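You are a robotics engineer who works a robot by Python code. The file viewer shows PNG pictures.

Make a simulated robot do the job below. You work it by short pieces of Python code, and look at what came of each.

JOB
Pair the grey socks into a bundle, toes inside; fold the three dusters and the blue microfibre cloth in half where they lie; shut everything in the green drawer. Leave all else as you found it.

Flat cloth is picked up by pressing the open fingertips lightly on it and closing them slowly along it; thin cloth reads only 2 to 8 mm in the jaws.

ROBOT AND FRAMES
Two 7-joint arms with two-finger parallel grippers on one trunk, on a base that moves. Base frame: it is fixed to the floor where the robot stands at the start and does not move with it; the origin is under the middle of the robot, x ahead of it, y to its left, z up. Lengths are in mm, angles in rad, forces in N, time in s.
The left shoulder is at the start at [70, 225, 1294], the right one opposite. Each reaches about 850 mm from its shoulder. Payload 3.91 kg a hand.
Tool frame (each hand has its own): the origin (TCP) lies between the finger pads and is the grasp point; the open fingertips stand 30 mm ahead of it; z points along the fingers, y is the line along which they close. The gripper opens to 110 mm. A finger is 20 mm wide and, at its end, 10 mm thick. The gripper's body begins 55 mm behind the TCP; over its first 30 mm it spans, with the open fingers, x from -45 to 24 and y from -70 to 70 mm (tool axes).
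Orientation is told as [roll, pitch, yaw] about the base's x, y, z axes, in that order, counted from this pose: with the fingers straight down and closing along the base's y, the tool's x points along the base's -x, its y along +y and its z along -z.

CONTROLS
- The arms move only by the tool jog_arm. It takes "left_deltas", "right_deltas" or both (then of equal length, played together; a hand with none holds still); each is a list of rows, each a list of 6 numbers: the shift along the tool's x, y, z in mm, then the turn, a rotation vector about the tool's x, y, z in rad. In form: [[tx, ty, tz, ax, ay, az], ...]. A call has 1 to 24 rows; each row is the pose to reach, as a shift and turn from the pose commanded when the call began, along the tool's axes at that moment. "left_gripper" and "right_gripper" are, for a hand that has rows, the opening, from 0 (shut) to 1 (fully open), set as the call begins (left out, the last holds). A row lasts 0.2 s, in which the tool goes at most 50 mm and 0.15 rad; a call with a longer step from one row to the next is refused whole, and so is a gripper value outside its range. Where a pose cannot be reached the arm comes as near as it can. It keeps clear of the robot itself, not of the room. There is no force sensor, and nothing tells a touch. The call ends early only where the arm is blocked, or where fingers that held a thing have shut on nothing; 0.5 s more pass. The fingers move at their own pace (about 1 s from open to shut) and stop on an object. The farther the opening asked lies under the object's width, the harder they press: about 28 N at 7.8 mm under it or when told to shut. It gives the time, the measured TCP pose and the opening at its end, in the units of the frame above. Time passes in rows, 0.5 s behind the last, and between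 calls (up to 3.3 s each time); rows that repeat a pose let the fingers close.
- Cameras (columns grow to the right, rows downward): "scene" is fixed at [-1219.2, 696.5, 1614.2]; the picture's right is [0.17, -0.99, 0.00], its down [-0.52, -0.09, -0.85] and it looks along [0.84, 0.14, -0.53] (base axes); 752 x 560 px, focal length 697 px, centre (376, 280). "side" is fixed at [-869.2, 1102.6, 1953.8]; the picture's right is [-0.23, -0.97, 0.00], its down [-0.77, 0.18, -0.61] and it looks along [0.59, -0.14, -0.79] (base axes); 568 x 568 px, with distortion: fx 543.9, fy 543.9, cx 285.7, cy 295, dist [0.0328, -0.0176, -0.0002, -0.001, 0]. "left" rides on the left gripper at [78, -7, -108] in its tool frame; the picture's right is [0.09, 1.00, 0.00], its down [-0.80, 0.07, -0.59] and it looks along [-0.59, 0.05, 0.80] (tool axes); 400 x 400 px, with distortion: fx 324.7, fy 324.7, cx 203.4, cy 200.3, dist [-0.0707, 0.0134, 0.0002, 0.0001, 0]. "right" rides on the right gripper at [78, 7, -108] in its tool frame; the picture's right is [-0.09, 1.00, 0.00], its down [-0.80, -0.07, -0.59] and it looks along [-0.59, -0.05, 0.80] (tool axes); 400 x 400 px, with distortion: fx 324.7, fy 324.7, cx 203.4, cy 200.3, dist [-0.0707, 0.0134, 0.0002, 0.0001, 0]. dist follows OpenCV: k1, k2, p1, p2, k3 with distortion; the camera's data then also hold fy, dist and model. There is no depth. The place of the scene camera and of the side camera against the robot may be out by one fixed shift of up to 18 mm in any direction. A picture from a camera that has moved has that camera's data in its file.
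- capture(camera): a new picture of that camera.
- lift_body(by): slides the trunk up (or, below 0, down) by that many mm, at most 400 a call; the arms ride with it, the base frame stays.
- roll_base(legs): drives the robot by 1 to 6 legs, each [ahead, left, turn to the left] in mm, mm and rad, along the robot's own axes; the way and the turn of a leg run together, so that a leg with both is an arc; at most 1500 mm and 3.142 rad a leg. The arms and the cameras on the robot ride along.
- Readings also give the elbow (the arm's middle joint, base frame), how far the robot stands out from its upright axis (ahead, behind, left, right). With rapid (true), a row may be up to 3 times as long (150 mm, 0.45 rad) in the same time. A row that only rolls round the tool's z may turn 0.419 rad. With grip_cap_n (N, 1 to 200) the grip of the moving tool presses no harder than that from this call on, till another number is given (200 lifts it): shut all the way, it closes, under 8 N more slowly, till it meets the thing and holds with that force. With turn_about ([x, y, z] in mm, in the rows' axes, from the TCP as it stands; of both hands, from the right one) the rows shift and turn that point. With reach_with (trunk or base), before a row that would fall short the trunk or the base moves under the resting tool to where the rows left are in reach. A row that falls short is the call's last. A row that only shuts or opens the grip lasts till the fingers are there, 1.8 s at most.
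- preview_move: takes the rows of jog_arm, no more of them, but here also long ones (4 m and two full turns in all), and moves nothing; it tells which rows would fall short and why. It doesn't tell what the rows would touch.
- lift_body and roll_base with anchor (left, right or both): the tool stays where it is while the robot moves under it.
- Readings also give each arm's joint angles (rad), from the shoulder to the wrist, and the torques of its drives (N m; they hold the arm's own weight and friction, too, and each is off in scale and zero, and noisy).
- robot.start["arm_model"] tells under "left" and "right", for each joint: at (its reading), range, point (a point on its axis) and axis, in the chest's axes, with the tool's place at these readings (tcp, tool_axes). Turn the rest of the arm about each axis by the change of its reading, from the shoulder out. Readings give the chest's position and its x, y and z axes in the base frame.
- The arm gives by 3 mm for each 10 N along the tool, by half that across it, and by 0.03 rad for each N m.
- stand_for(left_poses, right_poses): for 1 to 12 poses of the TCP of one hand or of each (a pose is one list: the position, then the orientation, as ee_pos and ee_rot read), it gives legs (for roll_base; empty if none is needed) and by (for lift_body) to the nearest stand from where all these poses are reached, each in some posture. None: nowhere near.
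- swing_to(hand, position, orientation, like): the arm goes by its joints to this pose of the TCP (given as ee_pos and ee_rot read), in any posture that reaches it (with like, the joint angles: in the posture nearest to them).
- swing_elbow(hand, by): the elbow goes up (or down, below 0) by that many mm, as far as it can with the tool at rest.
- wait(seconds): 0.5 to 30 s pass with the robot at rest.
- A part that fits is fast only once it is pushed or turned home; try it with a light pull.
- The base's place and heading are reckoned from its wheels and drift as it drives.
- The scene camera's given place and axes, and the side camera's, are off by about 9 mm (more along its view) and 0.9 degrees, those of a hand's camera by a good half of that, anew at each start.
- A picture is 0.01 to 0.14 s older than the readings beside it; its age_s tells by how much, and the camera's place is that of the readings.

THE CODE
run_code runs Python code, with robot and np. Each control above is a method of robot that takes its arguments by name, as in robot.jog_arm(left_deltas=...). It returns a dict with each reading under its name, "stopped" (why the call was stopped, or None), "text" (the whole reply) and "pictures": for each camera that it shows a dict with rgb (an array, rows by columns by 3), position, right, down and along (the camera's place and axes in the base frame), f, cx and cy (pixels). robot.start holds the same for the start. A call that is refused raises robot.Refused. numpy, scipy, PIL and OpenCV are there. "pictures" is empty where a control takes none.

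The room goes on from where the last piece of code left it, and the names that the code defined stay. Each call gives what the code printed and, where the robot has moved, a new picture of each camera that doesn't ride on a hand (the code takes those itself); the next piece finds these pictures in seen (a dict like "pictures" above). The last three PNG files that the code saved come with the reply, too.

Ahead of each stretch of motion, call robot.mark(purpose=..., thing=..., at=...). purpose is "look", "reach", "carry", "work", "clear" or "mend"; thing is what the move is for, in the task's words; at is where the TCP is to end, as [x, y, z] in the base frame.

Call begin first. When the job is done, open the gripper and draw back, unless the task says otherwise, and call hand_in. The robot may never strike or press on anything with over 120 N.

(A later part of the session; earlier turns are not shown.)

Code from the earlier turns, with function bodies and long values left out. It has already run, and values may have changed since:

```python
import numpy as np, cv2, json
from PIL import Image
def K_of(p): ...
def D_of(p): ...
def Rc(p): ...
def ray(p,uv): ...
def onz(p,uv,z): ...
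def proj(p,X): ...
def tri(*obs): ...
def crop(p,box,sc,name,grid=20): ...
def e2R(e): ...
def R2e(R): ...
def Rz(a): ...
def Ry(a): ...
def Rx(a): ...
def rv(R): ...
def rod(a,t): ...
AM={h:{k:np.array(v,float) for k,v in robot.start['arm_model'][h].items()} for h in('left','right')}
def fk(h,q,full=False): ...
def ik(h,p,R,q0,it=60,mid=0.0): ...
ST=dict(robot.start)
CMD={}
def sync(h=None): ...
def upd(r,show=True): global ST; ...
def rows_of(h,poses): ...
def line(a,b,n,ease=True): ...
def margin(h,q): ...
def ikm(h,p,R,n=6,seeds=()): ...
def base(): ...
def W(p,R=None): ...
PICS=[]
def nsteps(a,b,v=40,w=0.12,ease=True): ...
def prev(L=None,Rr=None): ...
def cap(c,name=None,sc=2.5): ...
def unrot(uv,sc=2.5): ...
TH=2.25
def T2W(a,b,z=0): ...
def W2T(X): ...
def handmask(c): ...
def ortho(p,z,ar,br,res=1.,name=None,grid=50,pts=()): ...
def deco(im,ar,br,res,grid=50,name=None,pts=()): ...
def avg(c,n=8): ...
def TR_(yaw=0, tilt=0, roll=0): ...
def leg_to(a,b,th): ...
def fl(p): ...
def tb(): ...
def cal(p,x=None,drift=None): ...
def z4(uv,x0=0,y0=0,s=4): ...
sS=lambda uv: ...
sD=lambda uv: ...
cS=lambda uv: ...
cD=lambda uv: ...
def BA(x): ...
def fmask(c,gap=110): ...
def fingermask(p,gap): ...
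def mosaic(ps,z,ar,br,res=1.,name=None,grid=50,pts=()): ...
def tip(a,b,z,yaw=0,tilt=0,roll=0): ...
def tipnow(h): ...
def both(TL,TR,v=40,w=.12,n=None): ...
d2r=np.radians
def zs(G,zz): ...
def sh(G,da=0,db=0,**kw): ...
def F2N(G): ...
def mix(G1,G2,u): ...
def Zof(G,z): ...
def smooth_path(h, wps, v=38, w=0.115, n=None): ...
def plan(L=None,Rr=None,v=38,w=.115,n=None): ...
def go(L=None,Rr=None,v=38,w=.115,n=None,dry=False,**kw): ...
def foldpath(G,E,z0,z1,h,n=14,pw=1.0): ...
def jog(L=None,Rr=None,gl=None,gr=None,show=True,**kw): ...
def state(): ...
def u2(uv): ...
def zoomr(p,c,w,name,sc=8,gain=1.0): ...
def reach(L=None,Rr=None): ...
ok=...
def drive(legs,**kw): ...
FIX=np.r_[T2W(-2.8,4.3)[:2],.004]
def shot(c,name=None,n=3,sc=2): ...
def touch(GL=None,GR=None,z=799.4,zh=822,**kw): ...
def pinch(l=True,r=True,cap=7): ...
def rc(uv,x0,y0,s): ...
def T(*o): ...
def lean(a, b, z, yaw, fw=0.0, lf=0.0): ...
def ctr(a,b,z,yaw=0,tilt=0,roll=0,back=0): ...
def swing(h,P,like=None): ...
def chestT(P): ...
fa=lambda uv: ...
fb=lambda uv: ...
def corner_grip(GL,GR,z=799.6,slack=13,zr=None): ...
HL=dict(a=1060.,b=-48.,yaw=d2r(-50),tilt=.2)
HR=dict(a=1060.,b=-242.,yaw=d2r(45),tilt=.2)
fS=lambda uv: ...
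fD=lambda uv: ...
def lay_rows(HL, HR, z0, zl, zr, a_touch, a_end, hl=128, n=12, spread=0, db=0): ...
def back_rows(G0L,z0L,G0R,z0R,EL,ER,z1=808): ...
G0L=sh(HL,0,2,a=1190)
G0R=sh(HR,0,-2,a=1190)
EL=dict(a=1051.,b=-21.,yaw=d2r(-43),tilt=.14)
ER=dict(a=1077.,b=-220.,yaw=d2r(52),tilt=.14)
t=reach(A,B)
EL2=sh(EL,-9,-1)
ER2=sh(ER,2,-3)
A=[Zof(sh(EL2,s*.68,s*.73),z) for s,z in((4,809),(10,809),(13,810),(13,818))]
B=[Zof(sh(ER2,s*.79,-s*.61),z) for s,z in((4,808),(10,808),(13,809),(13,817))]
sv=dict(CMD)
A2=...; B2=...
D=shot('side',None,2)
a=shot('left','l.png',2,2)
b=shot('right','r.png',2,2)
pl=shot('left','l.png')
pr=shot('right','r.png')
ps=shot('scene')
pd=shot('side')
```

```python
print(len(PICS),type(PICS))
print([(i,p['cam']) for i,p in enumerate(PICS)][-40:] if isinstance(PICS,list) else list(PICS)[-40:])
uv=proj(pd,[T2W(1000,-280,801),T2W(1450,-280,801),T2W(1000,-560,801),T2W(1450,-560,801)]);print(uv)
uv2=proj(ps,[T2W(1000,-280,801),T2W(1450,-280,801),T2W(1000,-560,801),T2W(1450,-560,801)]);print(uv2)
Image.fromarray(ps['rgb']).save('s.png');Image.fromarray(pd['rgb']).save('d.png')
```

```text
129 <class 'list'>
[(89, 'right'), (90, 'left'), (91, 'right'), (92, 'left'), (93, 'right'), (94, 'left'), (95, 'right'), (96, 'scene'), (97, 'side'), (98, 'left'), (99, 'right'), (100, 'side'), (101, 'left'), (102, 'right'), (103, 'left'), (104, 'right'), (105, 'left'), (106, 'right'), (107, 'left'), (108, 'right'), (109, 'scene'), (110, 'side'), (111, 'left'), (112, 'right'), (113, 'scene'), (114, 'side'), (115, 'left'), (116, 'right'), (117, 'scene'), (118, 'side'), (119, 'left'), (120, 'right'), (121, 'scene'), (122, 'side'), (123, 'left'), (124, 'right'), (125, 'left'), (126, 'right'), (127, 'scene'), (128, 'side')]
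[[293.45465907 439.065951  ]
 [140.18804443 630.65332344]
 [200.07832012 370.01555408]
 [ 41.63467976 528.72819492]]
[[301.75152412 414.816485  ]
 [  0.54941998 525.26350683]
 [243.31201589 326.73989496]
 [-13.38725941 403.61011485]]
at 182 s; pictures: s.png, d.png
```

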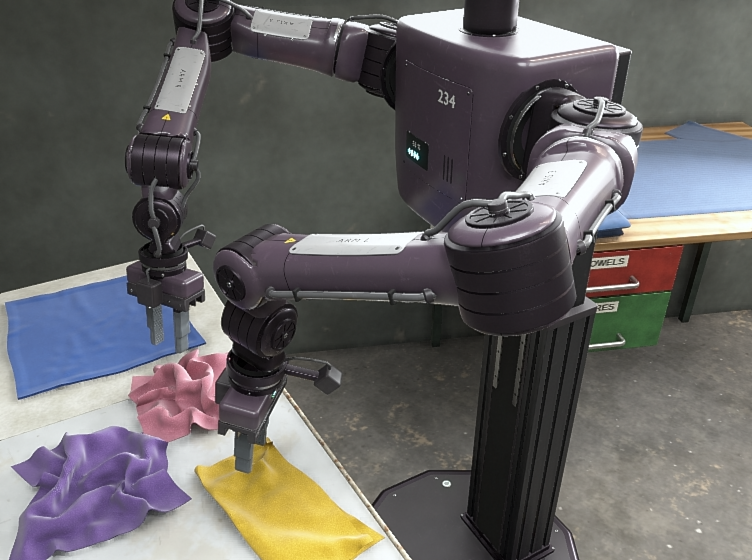

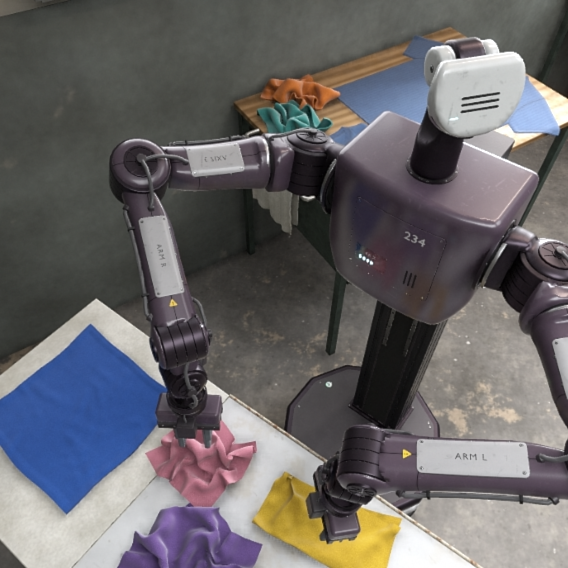

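```python
def cp(i):
    p=PICS[i]
    return cal(p) if p['cam'] in('left','right') else cal(p,None,FIX)
ims=[]
for i in range(96,129):
    p=PICS[i]
    if p['cam']=='left':continue
    q=cp(i)
    uv=proj(q,[T2W(1058,-344,801),T2W(1044,-496,801)])
    print(i,p['cam'],W2T(q['position']).round(0),uv.round(0).tolist(),p.get('gap'))
```

```text
96 scene [1302.  523. 1594.] [[254.0, 403.0], [232.0, 351.0]] None
97 side [1393.  -10. 1944.] [[254.0, 442.0], [207.0, 398.0]] None
99 right [ 896. -403.  932.] [[161.0, 43.0], [-10000.0, -10000.0]] 60.0
100 side [1393.  -10. 1944.] [[254.0, 442.0], [207.0, 398.0]] None
102 right [ 896. -404.  932.] [[162.0, 44.0], [-10000.0, -10000.0]] 60.0
104 right [1015. -359.  971.] [[149.0, -36.0], [-10000.0, -10000.0]] 38.0
106 right [1024. -331.  925.] [[95.0, -39.0], [-10000.0, -10000.0]] 3.2
108 right [ 986. -295. 1198.] [[107.0, -97.0], [-10000.0, -10000.0]] 2.4
109 scene [1302.  523. 1594.] [[254.0, 403.0], [232.0, 351.0]] None
110 side [1393.  -10. 1944.] [[254.0, 442.0], [207.0, 398.0]] None
112 right [ 986. -295. 1198.] [[107.0, -97.0], [-10000.0, -10000.0]] 2.4
113 scene [1302.  523. 1594.] [[254.0, 403.0], [232.0, 351.0]] None
114 side [1393.  -10. 1944.] [[254.0, 442.0], [207.0, 398.0]] None
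116 right [1117. -297. 1015.] [[-10000.0, -10000.0], [-10000.0, -10000.0]] 2.4
117 scene [1302.  523. 1594.] [[254.0, 403.0], [232.0, 351.0]] None
118 side [1393.  -10. 1944.] [[254.0, 442.0], [207.0, 398.0]] None
120 right [1015. -275.  932.] [[-10000.0, -10000.0], [-10000.0, -10000.0]] 2.4
121 scene [1302.  523. 1594.] [[254.0, 403.0], [232.0, 351.0]] None
122 side [1393.  -10. 1944.] [[254.0, 442.0], [207.0, 398.0]] None
124 right [1083. -436. 1047.] [[346.0, -49.0], [-10000.0, -10000.0]] 37.6
126 right [1083. -436. 1047.] [[346.0, -49.0], [-10000.0, -10000.0]] 37.6
127 scene [1302.  523. 1594.] [[254.0, 403.0], [232.0, 351.0]] None
128 side [1393.  -10. 1944.] [[254.0, 442.0], [207.0, 398.0]] None
at 182 s; pictures: none, as the robot has not moved
```

```python
crop(cp(110),(135,385,275,515),7,'a.png')
crop(cp(109),(115,335,275,450),6,'b.png')
mosaic([cp(110)],803,(990,1290),(-570,-260),.35,'m.png')
```

```text
at 182 s; pictures: a.png, b.png, m.png
```

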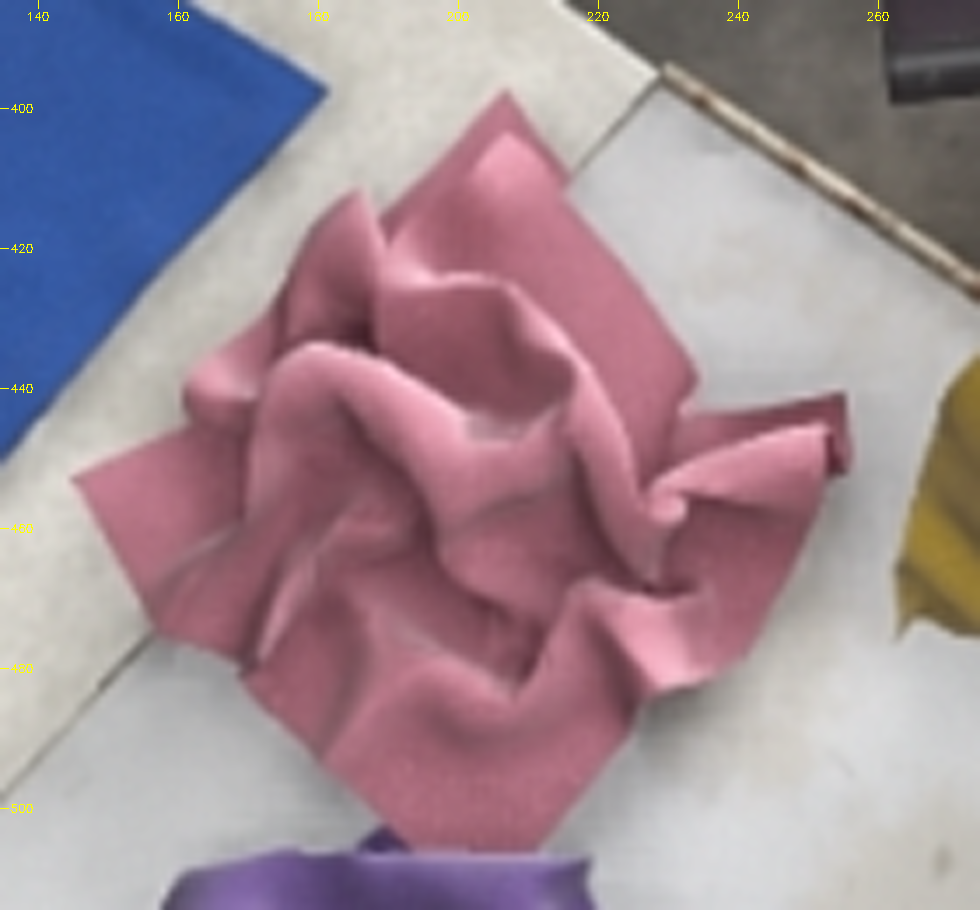

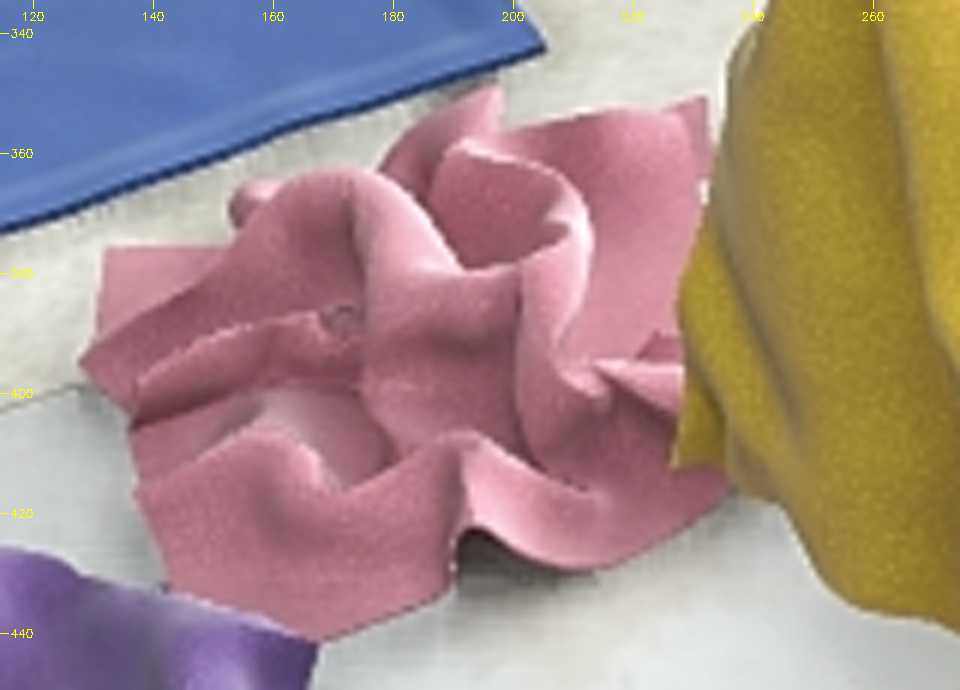

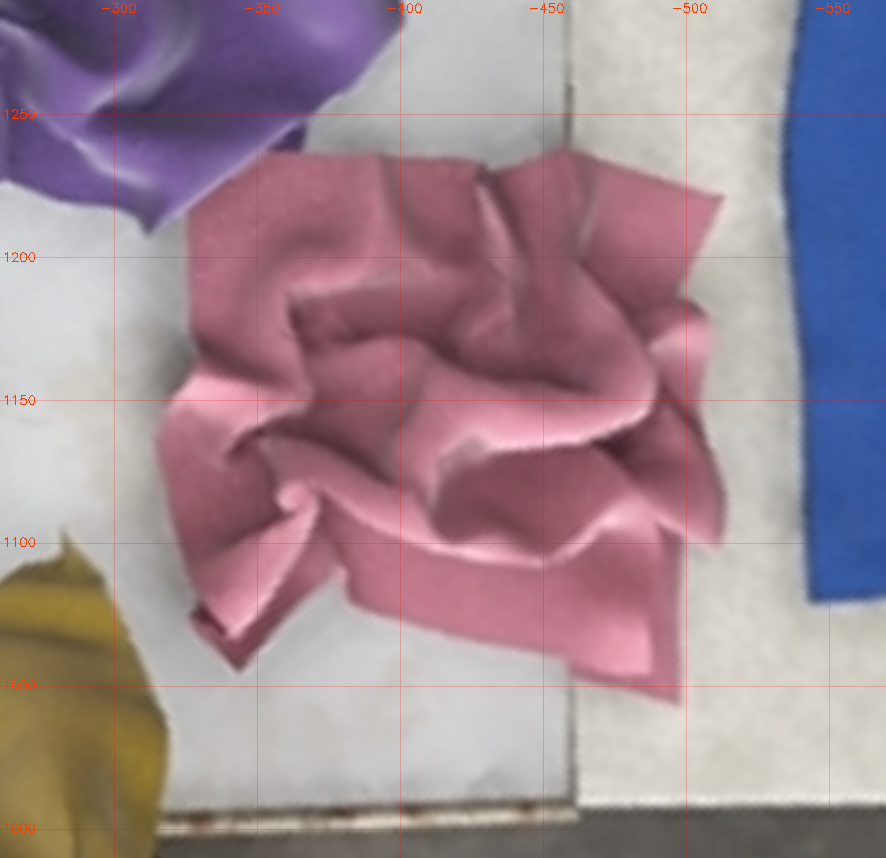

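```python
GL=dict(a=1068,b=-326,yaw=-45*d2r,tilt=.14);GR=dict(a=1060,b=-492,yaw=45*d2r,tilt=.14)
robot.mark(purpose='reach',thing='pink duster (near corners)',at=Zof(GL,860)[0].round().tolist())
ok=go([Zof(mix(dict(a=1137,b=-118,yaw=-42*d2r,tilt=.15),GL,.7),900),Zof(GL,860)],[Zof(sh(GR,20,10),900),Zof(GR,860)])
if ok:
    pl=shot('left','l.png');pr=shot('right','r.png')
    mosaic([pl,pr],801.5,(1000,1250),(-560,-280),.35,'m.png',grid=20)
```

```text
Traceback (most recent call last):
  File "code84", line 2, in <module>
    GL=dict(a=1068,b=-326,yaw=-45*d2r,tilt=.14);GR=dict(a=1060,b=-492,yaw=45*d2r,tilt=.14)
                              ~~~^~~~
TypeError: unsupported operand type(s) for *: 'int' and 'numpy.ufunc'
at 182 s; pictures: none, as the robot has not moved
```

```python
GL=dict(a=1068,b=-326,yaw=d2r(-45),tilt=.14);GR=dict(a=1060,b=-492,yaw=d2r(45),tilt=.14)
robot.mark(purpose='reach',thing='pink duster (near corners)',at=Zof(GL,860)[0].round().tolist())
ok=go([Zof(mix(dict(a=1137,b=-118,yaw=d2r(-42),tilt=.15),GL,.7),900),Zof(GL,860)],[Zof(sh(GR,20,10),900),Zof(GR,860)])
if ok:
    pl=shot('left','l.png');pr=shot('right','r.png')
    mosaic([pl,pr],801.5,(1000,1250),(-560,-280),.35,'m.png',grid=20)
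```

```text
t 184.9 stopped None base [ 660.4 -241.6] 0.003 chestz 1294.6
  left tip [1075.3 -334.8  861.3] low 859.9 gap 38.2 q [1.44, -0.0, -1.89, 1.48, -1.13, -0.2, 2.26] err [ 0.3 -1.8 -0.1] 0.003
  right tip [1067.4 -485.3  861.5] low 860.1 gap 37.6 q [1.64, 1.05, -2.17, 2.0, -0.92, -0.2, 1.65] err [ 0.3 -0.4  0.1] 0.003
pic 129 left
pic 130 right
at 185 s; pictures: scene, side, l.png, r.png, m.png
```

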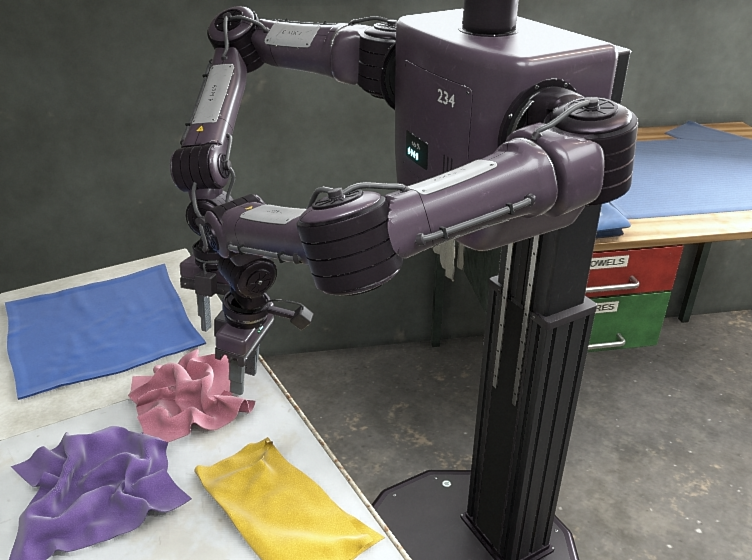

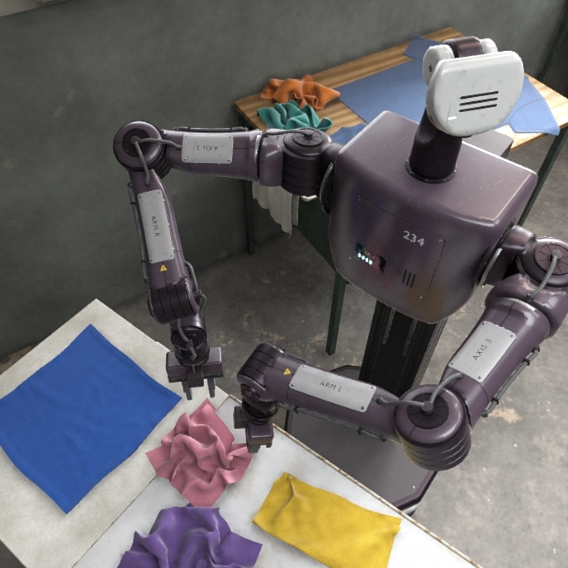

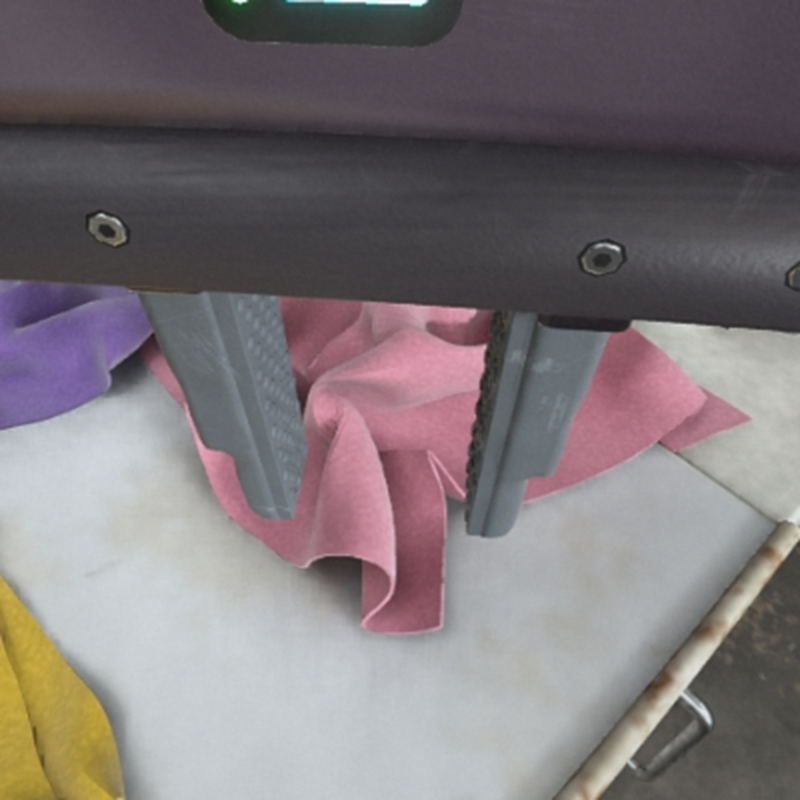

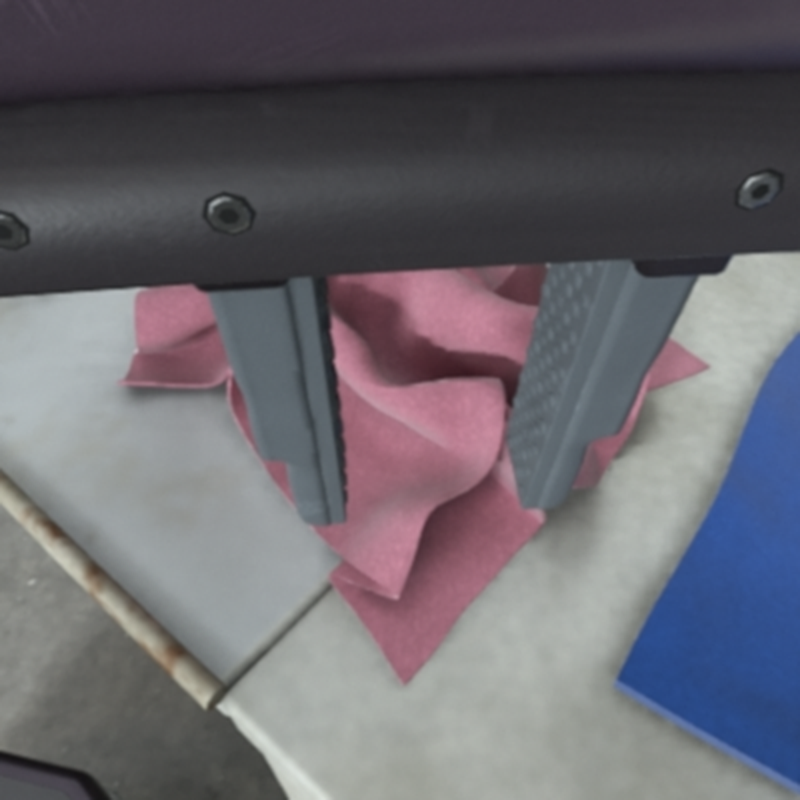

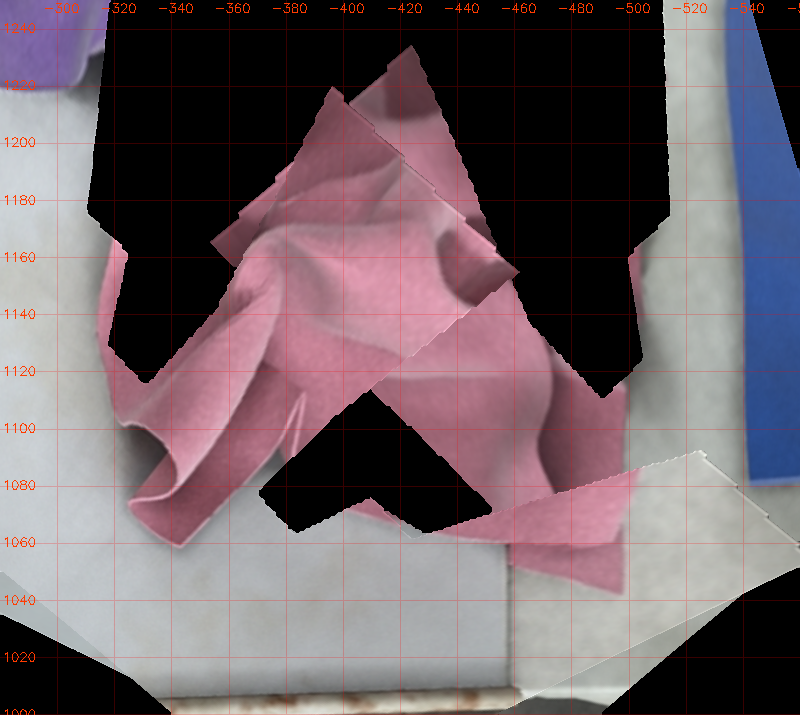

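```python
ps=shot('scene');pd=shot('side')
crop(ps,(0,405,210,560),5,'a.png')
crop(pd,(100,470,280,568),5,'b.png')
for i in range(0,125):
    p=PICS[i]
    if p['cam'] not in('left','right'):continue
    q=cp(i)
    uv=proj(q,[T2W(1440,-200,801),T2W(1415,-395,801),T2W(1235,-350,801)])
    if ((uv>0)&(uv<400)).all(1).any(): print(i,p['cam'],W2T(q['position']).round(0),uv.round(0).tolist(),p.get('gap'))
```

```text
pic 131 scene
pic 132 side
4 right [ 746.   27. 1178.] [[139.0, 225.0], [60.0, 226.0], [39.0, 184.0]] None
6 right [1003.  -25. 1190.] [[128.0, 264.0], [21.0, 260.0], [-2.0, 176.0]] None
8 right [1235.   17.  949.] [[22.0, 223.0], [-152.0, 237.0], [-10000.0, -10000.0]] 55.6
10 right [1236.   17.  906.] [[8.0, 266.0], [-178.0, 277.0], [-10000.0, -10000.0]] 55.6
12 right [1236.   17.  906.] [[8.0, 266.0], [-178.0, 277.0], [-10000.0, -10000.0]] 55.6
14 left [1059.  311. 1049.] [[145.0, 397.0], [76.0, 419.0], [2.0, 383.0]] 4.0
15 right [1097.   53. 1014.] [[98.0, 235.0], [-22.0, 247.0], [-128.0, 171.0]] 3.6
17 right [1021.   58.  913.] [[126.0, 322.0], [9.0, 329.0], [-88.0, 290.0]] 3.6
20 right [1014.   31.  908.] [[145.0, 326.0], [25.0, 332.0], [-67.0, 295.0]] 58.0
21 left [ 982.  350. 1011.] [[170.0, 393.0], [106.0, 408.0], [40.0, 383.0]] 58.2
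23 left [973. 401. 878.] [[215.0, 279.0], [164.0, 282.0], [106.0, 273.0]] 92.0
24 left [973. 403. 877.] [[215.0, 276.0], [164.0, 278.0], [106.0, 270.0]] 62.8
25 left [973. 403. 877.] [[215.0, 276.0], [164.0, 279.0], [106.0, 270.0]] 35.2
26 left [973. 402. 878.] [[215.0, 277.0], [164.0, 280.0], [106.0, 272.0]] 35.2
29 left [1052.  417. 1062.] [[274.0, 330.0], [228.0, 353.0], [166.0, 339.0]] 55.4
32 left [1048.  488. 1053.] [[261.0, 292.0], [221.0, 310.0], [165.0, 298.0]] 55.4
34 left [1048.  488. 1053.] [[261.0, 292.0], [221.0, 310.0], [165.0, 298.0]] 55.4
35 left [1048.  488. 1053.] [[261.0, 292.0], [221.0, 310.0], [165.0, 298.0]] 55.4
37 left [ 973.  278. 1083.] [[170.0, 356.0], [100.0, 374.0], [40.0, 339.0]] 99.6
39 left [ 979.  -64. 1083.] [[323.0, 295.0], [215.0, 328.0], [163.0, 270.0]] 99.6
40 right [ 987. -405. 1079.] [[118.0, 312.0], [3.0, 253.0], [95.0, 191.0]] 99.6
41 left [980. -55. 969.] [[434.0, 276.0], [305.0, 311.0], [238.0, 276.0]] 59.6
42 right [ 969. -315.  979.] [[240.0, 350.0], [102.0, 337.0], [130.0, 263.0]] 59.8
43 left [980. -49. 891.] [[432.0, 273.0], [296.0, 289.0], [229.0, 267.0]] 27.8
44 left [981. -49. 891.] [[434.0, 273.0], [297.0, 289.0], [230.0, 267.0]] 3.2
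45 right [ 976. -302.  924.] [[260.0, 385.0], [108.0, 379.0], [127.0, 315.0]] 3.8
46 left [1025.   45. 1136.] [[392.0, 141.0], [301.0, 194.0], [232.0, 157.0]] 0.0
47 right [ 982. -259. 1156.] [[212.0, 231.0], [99.0, 217.0], [113.0, 130.0]] 2.4
50 left [1025.   44. 1136.] [[392.0, 141.0], [301.0, 194.0], [232.0, 157.0]] 0.0
51 right [ 982. -259. 1156.] [[212.0, 231.0], [99.0, 217.0], [113.0, 130.0]] 2.4
54 left [1110.  105. 1015.] [[485.0, 72.0], [370.0, 128.0], [275.0, 106.0]] 40.0
58 left [1110.  105. 1015.] [[485.0, 72.0], [370.0, 128.0], [275.0, 106.0]] 40.0
67 left [1076.   67. 1195.] [[423.0, 116.0], [348.0, 191.0], [267.0, 167.0]] 2.0
68 right [1003. -191. 1209.] [[266.0, 193.0], [170.0, 239.0], [128.0, 164.0]] 2.4
71 left [1076.   67. 1195.] [[423.0, 116.0], [348.0, 191.0], [267.0, 167.0]] 2.0
72 right [1003. -191. 1209.] [[266.0, 193.0], [170.0, 239.0], [128.0, 164.0]] 2.4
75 left [1169.   66. 1040.] [[404.0, 220.0], [321.0, 292.0], [216.0, 271.0]] 2.0
76 right [1101. -168. 1023.] [[299.0, 259.0], [152.0, 307.0], [76.0, 212.0]] 2.4
79 left [1039.   42.  936.] [[536.0, 320.0], [402.0, 377.0], [299.0, 362.0]] 2.0
80 right [ 998. -207.  935.] [[274.0, 389.0], [116.0, 395.0], [88.0, 324.0]] 2.4
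81 left [1021.   48.  935.] [[546.0, 328.0], [410.0, 383.0], [311.0, 367.0]] 36.0
82 right [ 999. -227.  930.] [[292.0, 392.0], [131.0, 398.0], [109.0, 328.0]] 48.0
85 left [ 989.   51. 1060.] [[403.0, 291.0], [309.0, 340.0], [236.0, 309.0]] 60.0
86 right [ 964. -238. 1048.] [[311.0, 348.0], [179.0, 357.0], [170.0, 276.0]] 60.0
89 right [ 964. -238. 1048.] [[311.0, 348.0], [179.0, 357.0], [170.0, 276.0]] 60.0
90 left [ 986. -227.  971.] [[204.0, 370.0], [54.0, 356.0], [52.0, 275.0]] 24.0
91 right [ 896. -405.  932.] [[168.0, 192.0], [53.0, 182.0], [103.0, 144.0]] 60.0
92 left [1013. -157. 1008.] [[217.0, 342.0], [82.0, 309.0], [71.0, 221.0]] 2.4
93 right [ 896. -405.  932.] [[168.0, 192.0], [53.0, 182.0], [103.0, 144.0]] 60.0
94 left [1013. -157. 1008.] [[217.0, 342.0], [82.0, 309.0], [71.0, 221.0]] 2.4
95 right [ 896. -405.  932.] [[168.0, 192.0], [53.0, 182.0], [103.0, 144.0]] 60.0
98 left [948.  -8. 968.] [[261.0, 291.0], [157.0, 301.0], [103.0, 264.0]] 28.4
99 right [ 896. -403.  932.] [[168.0, 192.0], [52.0, 182.0], [102.0, 144.0]] 60.0
101 left [961.  -6. 908.] [[289.0, 325.0], [178.0, 334.0], [116.0, 306.0]] 0.0
102 right [ 896. -404.  932.] [[168.0, 192.0], [52.0, 182.0], [102.0, 144.0]] 60.0
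103 left [975. -21. 951.] [[292.0, 341.0], [177.0, 358.0], [114.0, 319.0]] 38.0
104 right [1015. -359.  971.] [[46.0, 299.0], [-129.0, 231.0], [-16.0, 159.0]] 38.0
105 left [989. -31. 929.] [[305.0, 380.0], [179.0, 399.0], [109.0, 360.0]] 2.4
106 right [1024. -331.  925.] [[16.0, 367.0], [-198.0, 292.0], [-83.0, 216.0]] 3.2
107 left [ 993.   16. 1204.] [[292.0, 210.0], [209.0, 245.0], [158.0, 194.0]] 2.2
108 right [ 986. -295. 1198.] [[74.0, 191.0], [-42.0, 123.0], [31.0, 45.0]] 2.4
111 left [ 993.   16. 1204.] [[292.0, 210.0], [209.0, 245.0], [158.0, 194.0]] 2.2
112 right [ 986. -295. 1198.] [[74.0, 191.0], [-42.0, 123.0], [31.0, 45.0]] 2.4
115 left [1124.   18. 1047.] [[255.0, 251.0], [152.0, 290.0], [65.0, 232.0]] 2.2
116 right [1117. -297. 1015.] [[83.0, 245.0], [-112.0, 147.0], [3.0, -0.0]] 2.4
119 left [984.  30. 936.] [[275.0, 385.0], [162.0, 402.0], [91.0, 366.0]] 2.2
123 left [1060.  -61. 1052.] [[288.0, 269.0], [171.0, 302.0], [103.0, 235.0]] 38.2
124 right [1083. -436. 1047.] [[217.0, 289.0], [92.0, 238.0], [198.0, 146.0]] 37.6
at 185 s; pictures: a.png, b.png
```

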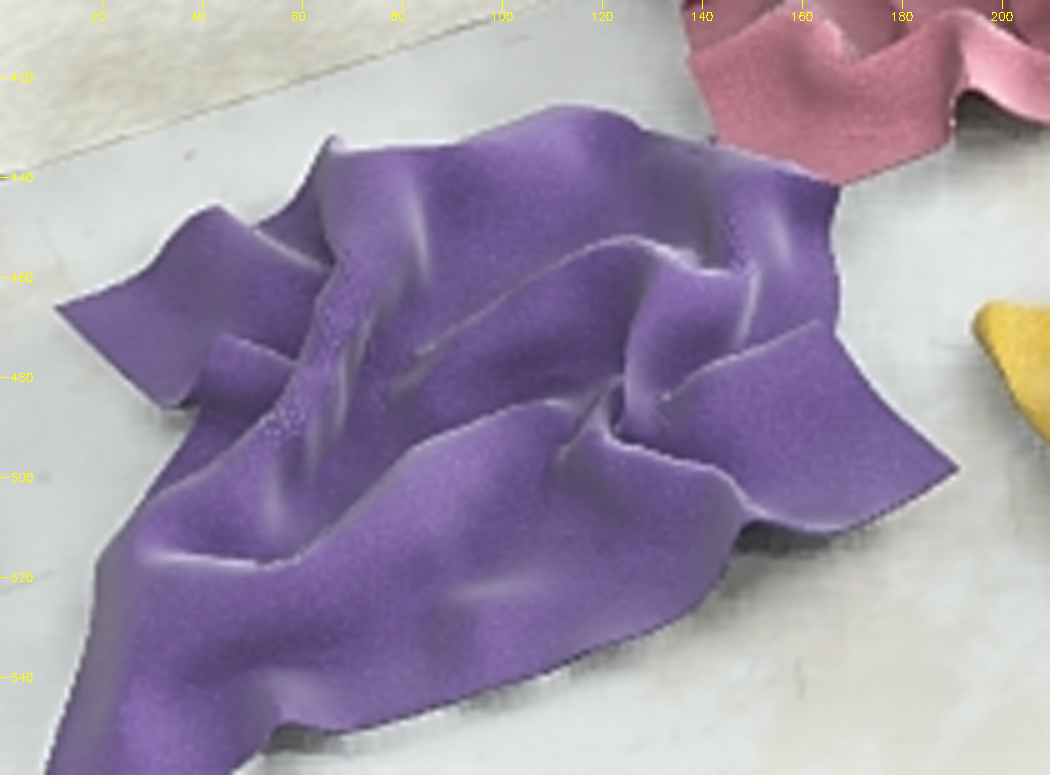

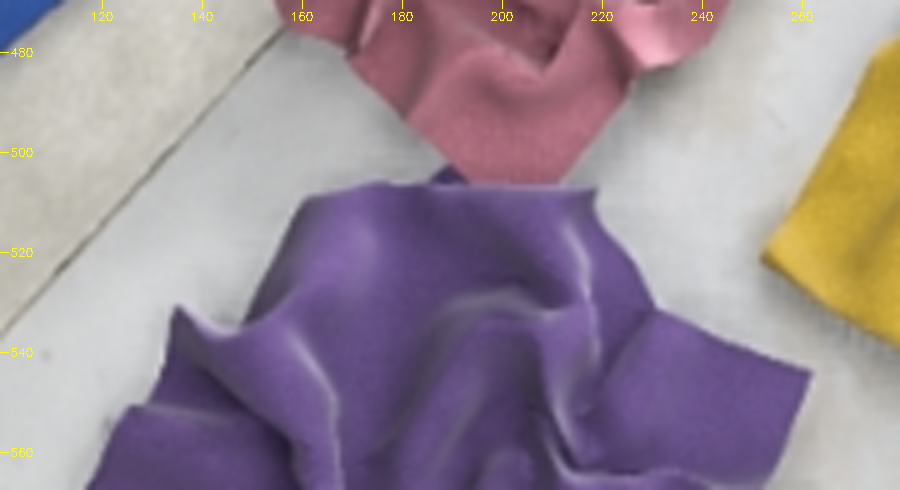

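```python
def around(i,X,r=60,sc=5):
    q=cp(i);u,v=proj(q,[T2W(*X)])[0].astype(int)
    im=np.pad(q['rgb'],((200,200),(200,200),(0,0)))[v+200-r:v+200+r,u+200-r:u+200+r]
    im=cv2.resize(im,None,fx=sc,fy=sc,interpolation=cv2.INTER_CUBIC)
    if q['cam'] in('left','right'): im=im[::-1,::-1].copy()
    cv2.putText(im,str(i),(5,20),0,.7,(255,255,0),2)
    return im
X=(1240,-335,810)
g=np.vstack([np.hstack([around(i,X,55,4) for i in r]) for r in([40,42,91],[104,106,124],[92,123,68])])
Image.fromarray(g).save('a.png')
X=(1400,-220,810)
g=np.vstack([np.hstack([around(i,X,55,4) for i in r]) for r in([6,15,47],[68,76,108],[115,116,124])])
Image.fromarray(g).save('b.png')
```

```text
at 185 s; pictures: a.png, b.png
```

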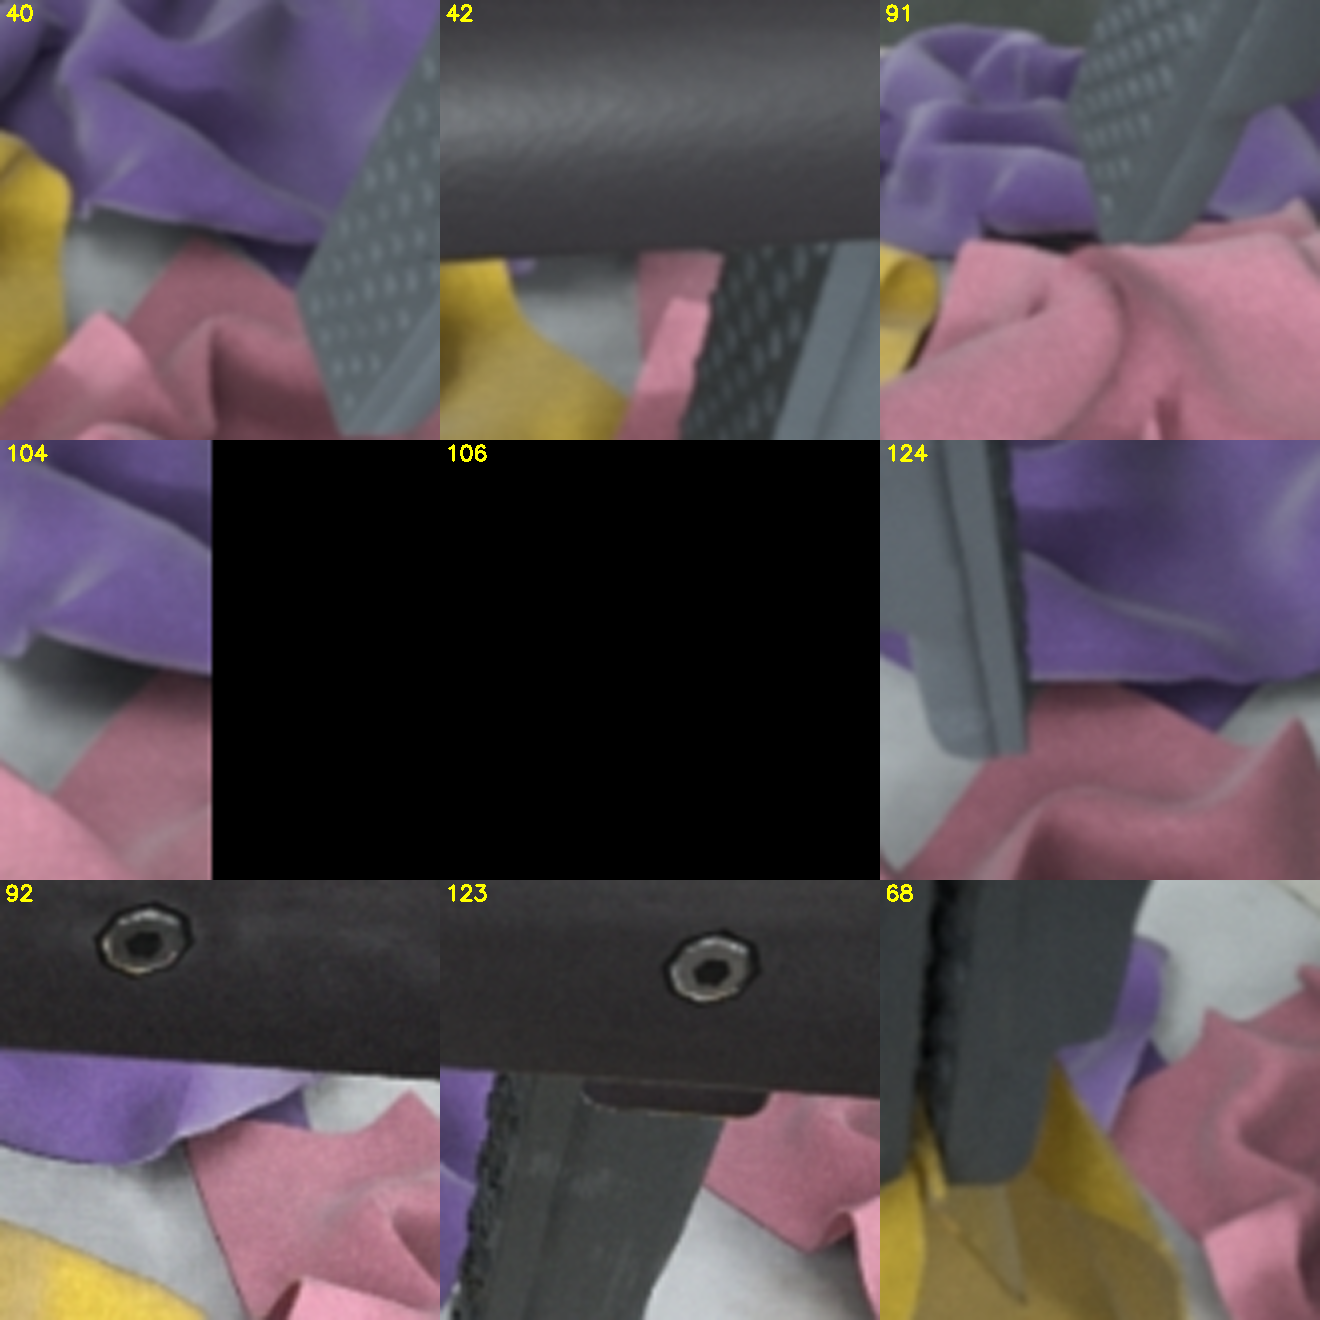

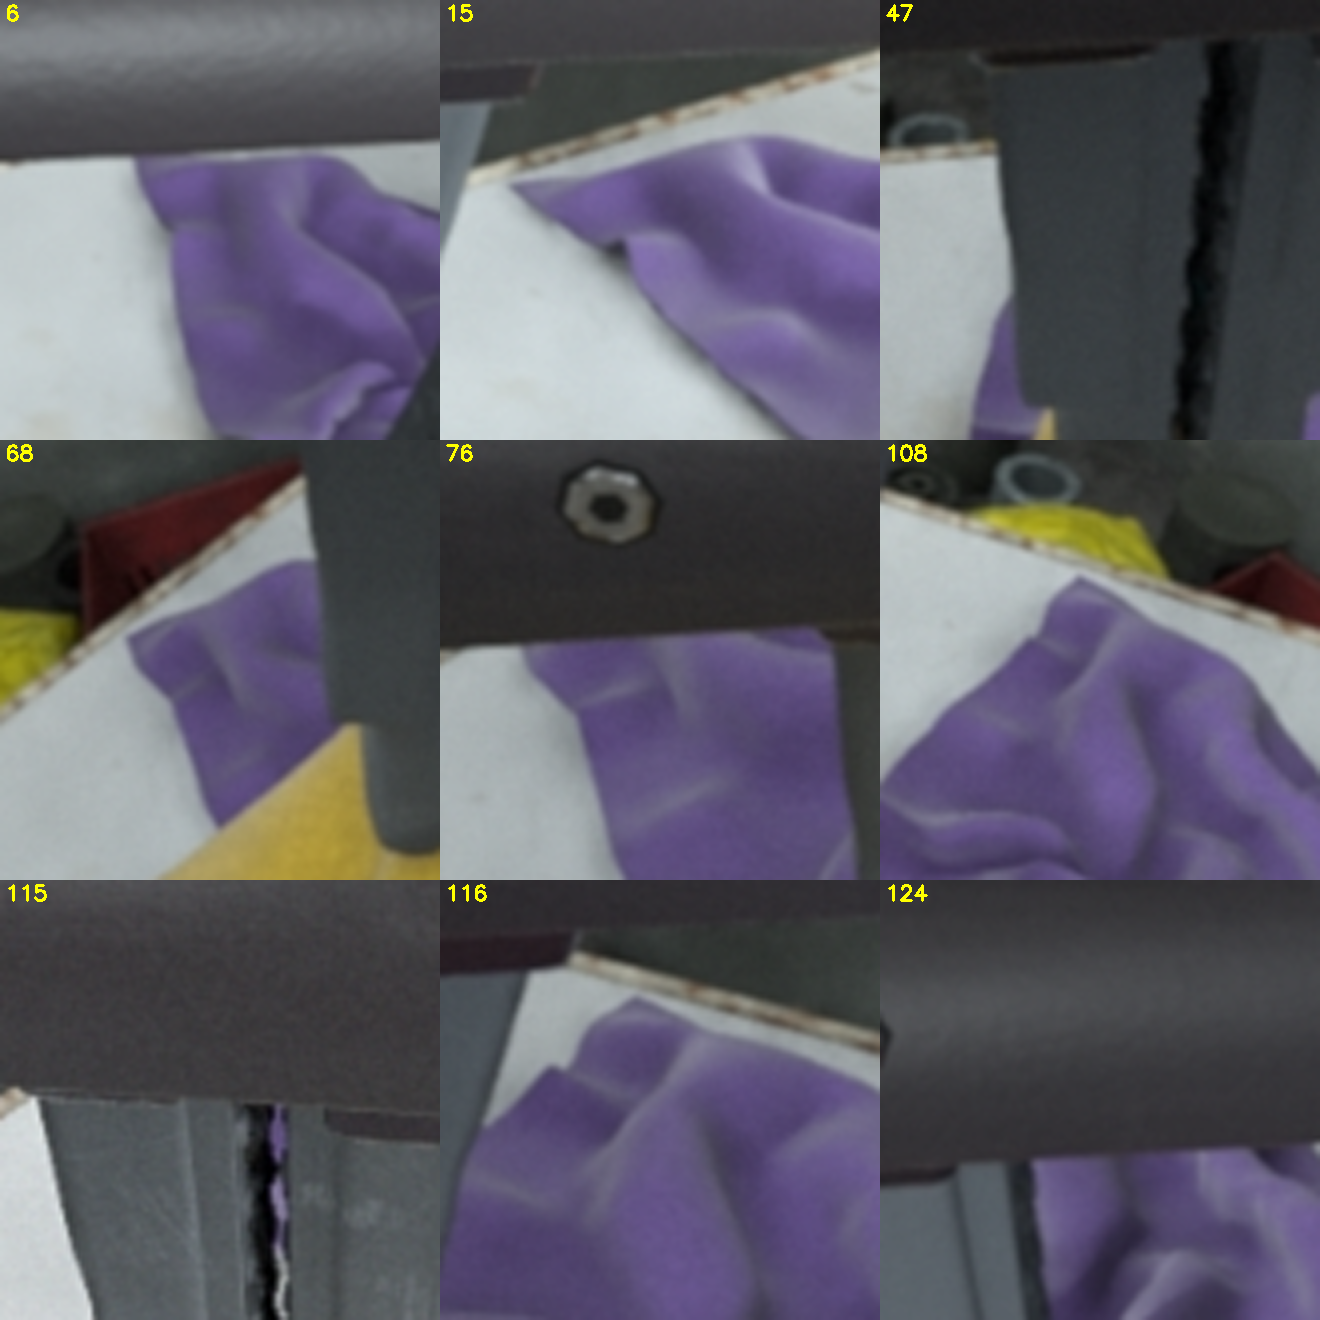

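```python
ims=[mosaic([cp(i)],801.5,(1170,1290),(-410,-290),.27,None,grid=20) for i in(126,92,40,132,104,68)]
g=np.vstack([np.hstack(ims[:3]),np.hstack(ims[3:])]);Image.fromarray(g).save('a.png')
ims=[mosaic([cp(i)],801.5,(1150,1270),(-550,-430),.27,None,grid=20) for i in(126,132,131)]
Image.fromarray(np.hstack(ims)).save('b.png')
```

```text
at 185 s; pictures: a.png, b.png
```

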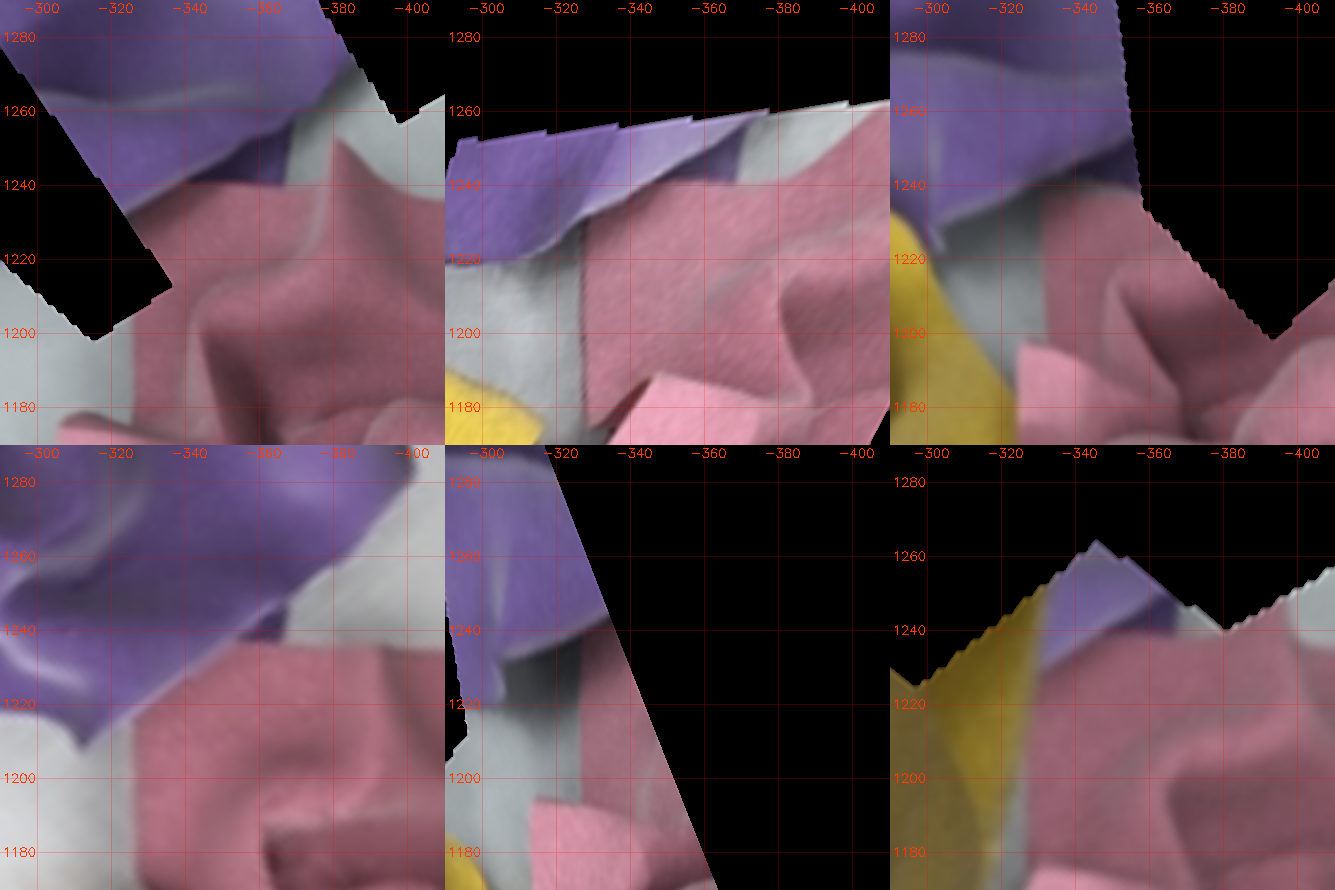

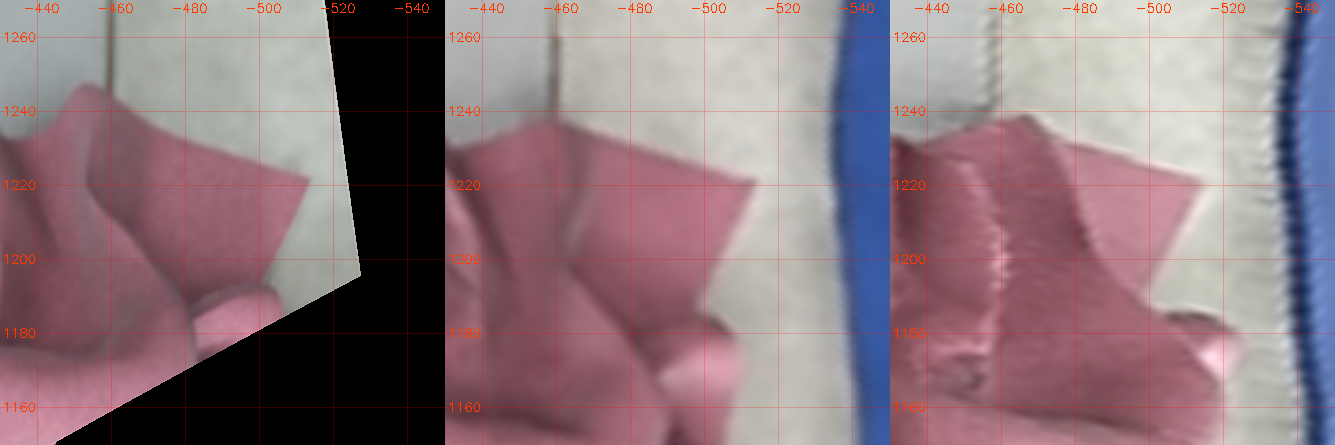

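```python
for h in('left','right'): print(h,AM[h]['range'].round(2).tolist())
def chest_at(a,b,hd,z):
    # chest frame for a hypothetical stand
    B=base();C=np.array(ST['chest axes']).T;c=np.array(ST['chest position'])
    Q=Rz(TH+hd-B[2]);c2=Q@(c-[B[0],B[1],0])+T2W(a,b,0);c2[2]=z
    return c2,Q@C
def ikat(h,P,stand,q0=None,mid=0.):
    c,C=chest_at(*stand);q0=ST[h+'_joint angles'] if q0 is None else q0
    return ik(h,C.T@(P[0]-c),C.T@P[1],q0,120,mid)
for z in(1294,1200,1120):
  for st in[(660,-242,0,z),(672,-300,0,z),(668,-300,-.2,z)]:
    out=[]
    for h,P in[('left',tip(1420,-220,800,d2r(-140),-.14)),('left',tip(1420,-220,800,d2r(-140),-.3)),('right',tip(1396,-377,800,d2r(135),-.14)),('right',tip(1396,-377,800,d2r(135),-.3)),('right',tip(1233,-210,800,d2r(158),-.14))]:
        q,e,r=ikat(h,P,st);out.append((round(e,1),round(r,2),round(q[3],2)))
    print(st,out)
q=cp(116);print(W2T(onz(q,(83,245),801)))
ims=[mosaic([cp(i)],801.5,(1350,1480),(-290,-160),.3,None,grid=20) for i in(116,15,108)]
Image.fromarray(np.hstack(ims)).save('b.png')
```

```text
left [[-1.15, 2.97], [-0.4, 2.57], [-2.57, 2.57], [0.03, 2.51], [-1.47, 1.47], [-2.01, 2.01], [-3.0, 3.0]]
right [[-1.15, 2.97], [-0.4, 2.57], [-2.57, 2.57], [0.03, 2.51], [-1.47, 1.47], [-2.01, 2.01], [-3.0, 3.0]]
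(660, -242, 0, 1294) [(np.float64(423.3), np.float64(1.08), np.float64(1.77)), (np.float64(470.1), np.float64(1.26), np.float64(2.1)), (np.float64(116.3), np.float64(0.24), np.float64(0.41)), (np.float64(296.7), np.float64(0.59), np.float64(1.79)), (np.float64(0.2), np.float64(0.0), np.float64(0.65))]
(672, -300, 0, 1294) [(np.float64(131.5), np.float64(0.31), np.float64(0.09)), (np.float64(175.9), np.float64(0.36), np.float64(1.04)), (np.float64(590.8), np.float64(1.43), np.float64(2.48)), (np.float64(158.2), np.float64(0.41), np.float64(0.67)), (np.float64(18.8), np.float64(0.08), np.float64(0.78))]
(668, -300, -0.2, 1294) [(np.float64(205.8), np.float64(0.45), np.float64(0.28)), (np.float64(91.2), np.float64(0.19), np.float64(0.88)), (np.float64(294.4), np.float64(0.56), np.float64(0.06)), (np.float64(292.7), np.float64(0.71), np.float64(0.06)), (np.float64(138.8), np.float64(0.4), np.float64(0.52))]
(660, -242, 0, 1200) [(np.float64(463.7), np.float64(1.23), np.float64(0.06)), (np.float64(531.4), np.float64(1.22), np.float64(0.06)), (np.float64(421.0), np.float64(1.14), np.float64(0.06)), (np.float64(112.1), np.float64(0.23), np.float64(0.47)), (np.float64(0.0), np.float64(0.0), np.float64(0.93))]
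(672, -300, 0, 1200) [(np.float64(134.0), np.float64(0.33), np.float64(0.75)), (np.float64(245.1), np.float64(0.51), np.float64(1.61)), (np.float64(104.0), np.float64(0.29), np.float64(0.66)), (np.float64(297.9), np.float64(0.71), np.float64(0.06)), (np.float64(0.2), np.float64(0.0), np.float64(0.39))]
(668, -300, -0.2, 1200) [(np.float64(122.8), np.float64(0.27), np.float64(1.07)), (np.float64(70.6), np.float64(0.17), np.float64(1.02)), (np.float64(61.1), np.float64(0.22), np.float64(0.35)), (np.float64(56.1), np.float64(0.21), np.float64(0.45)), (np.float64(59.7), np.float64(0.11), np.float64(0.73))]
(660, -242, 0, 1120) [(np.float64(283.1), np.float64(0.72), np.float64(0.06)), (np.float64(358.3), np.float64(1.17), np.float64(1.91)), (np.float64(103.3), np.float64(0.21), np.float64(0.86)), (np.float64(111.6), np.float64(0.23), np.float64(1.19)), (np.float64(0.0), np.float64(0.0), np.float64(1.04))]
(672, -300, 0, 1120) [(np.float64(353.3), np.float64(0.87), np.float64(0.06)), (np.float64(360.8), np.float64(1.02), np.float64(0.06)), (np.float64(533.9), np.float64(1.5), np.float64(0.06)), (np.float64(170.4), np.float64(0.44), np.float64(0.08)), (np.float64(0.0), np.float64(0.0), np.float64(0.87))]
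(668, -300, -0.2, 1120) [(np.float64(151.4), np.float64(0.27), np.float64(1.41)), (np.float64(17.1), np.float64(0.03), np.float64(0.63)), (np.float64(52.6), np.float64(0.21), np.float64(0.42)), (np.float64(48.3), np.float64(0.19), np.float64(0.53)), (np.float64(296.0), np.float64(1.0), np.float64(0.9))]
[1440.20803599 -199.4716838   801.        ]
at 185 s; pictures: b.png
```

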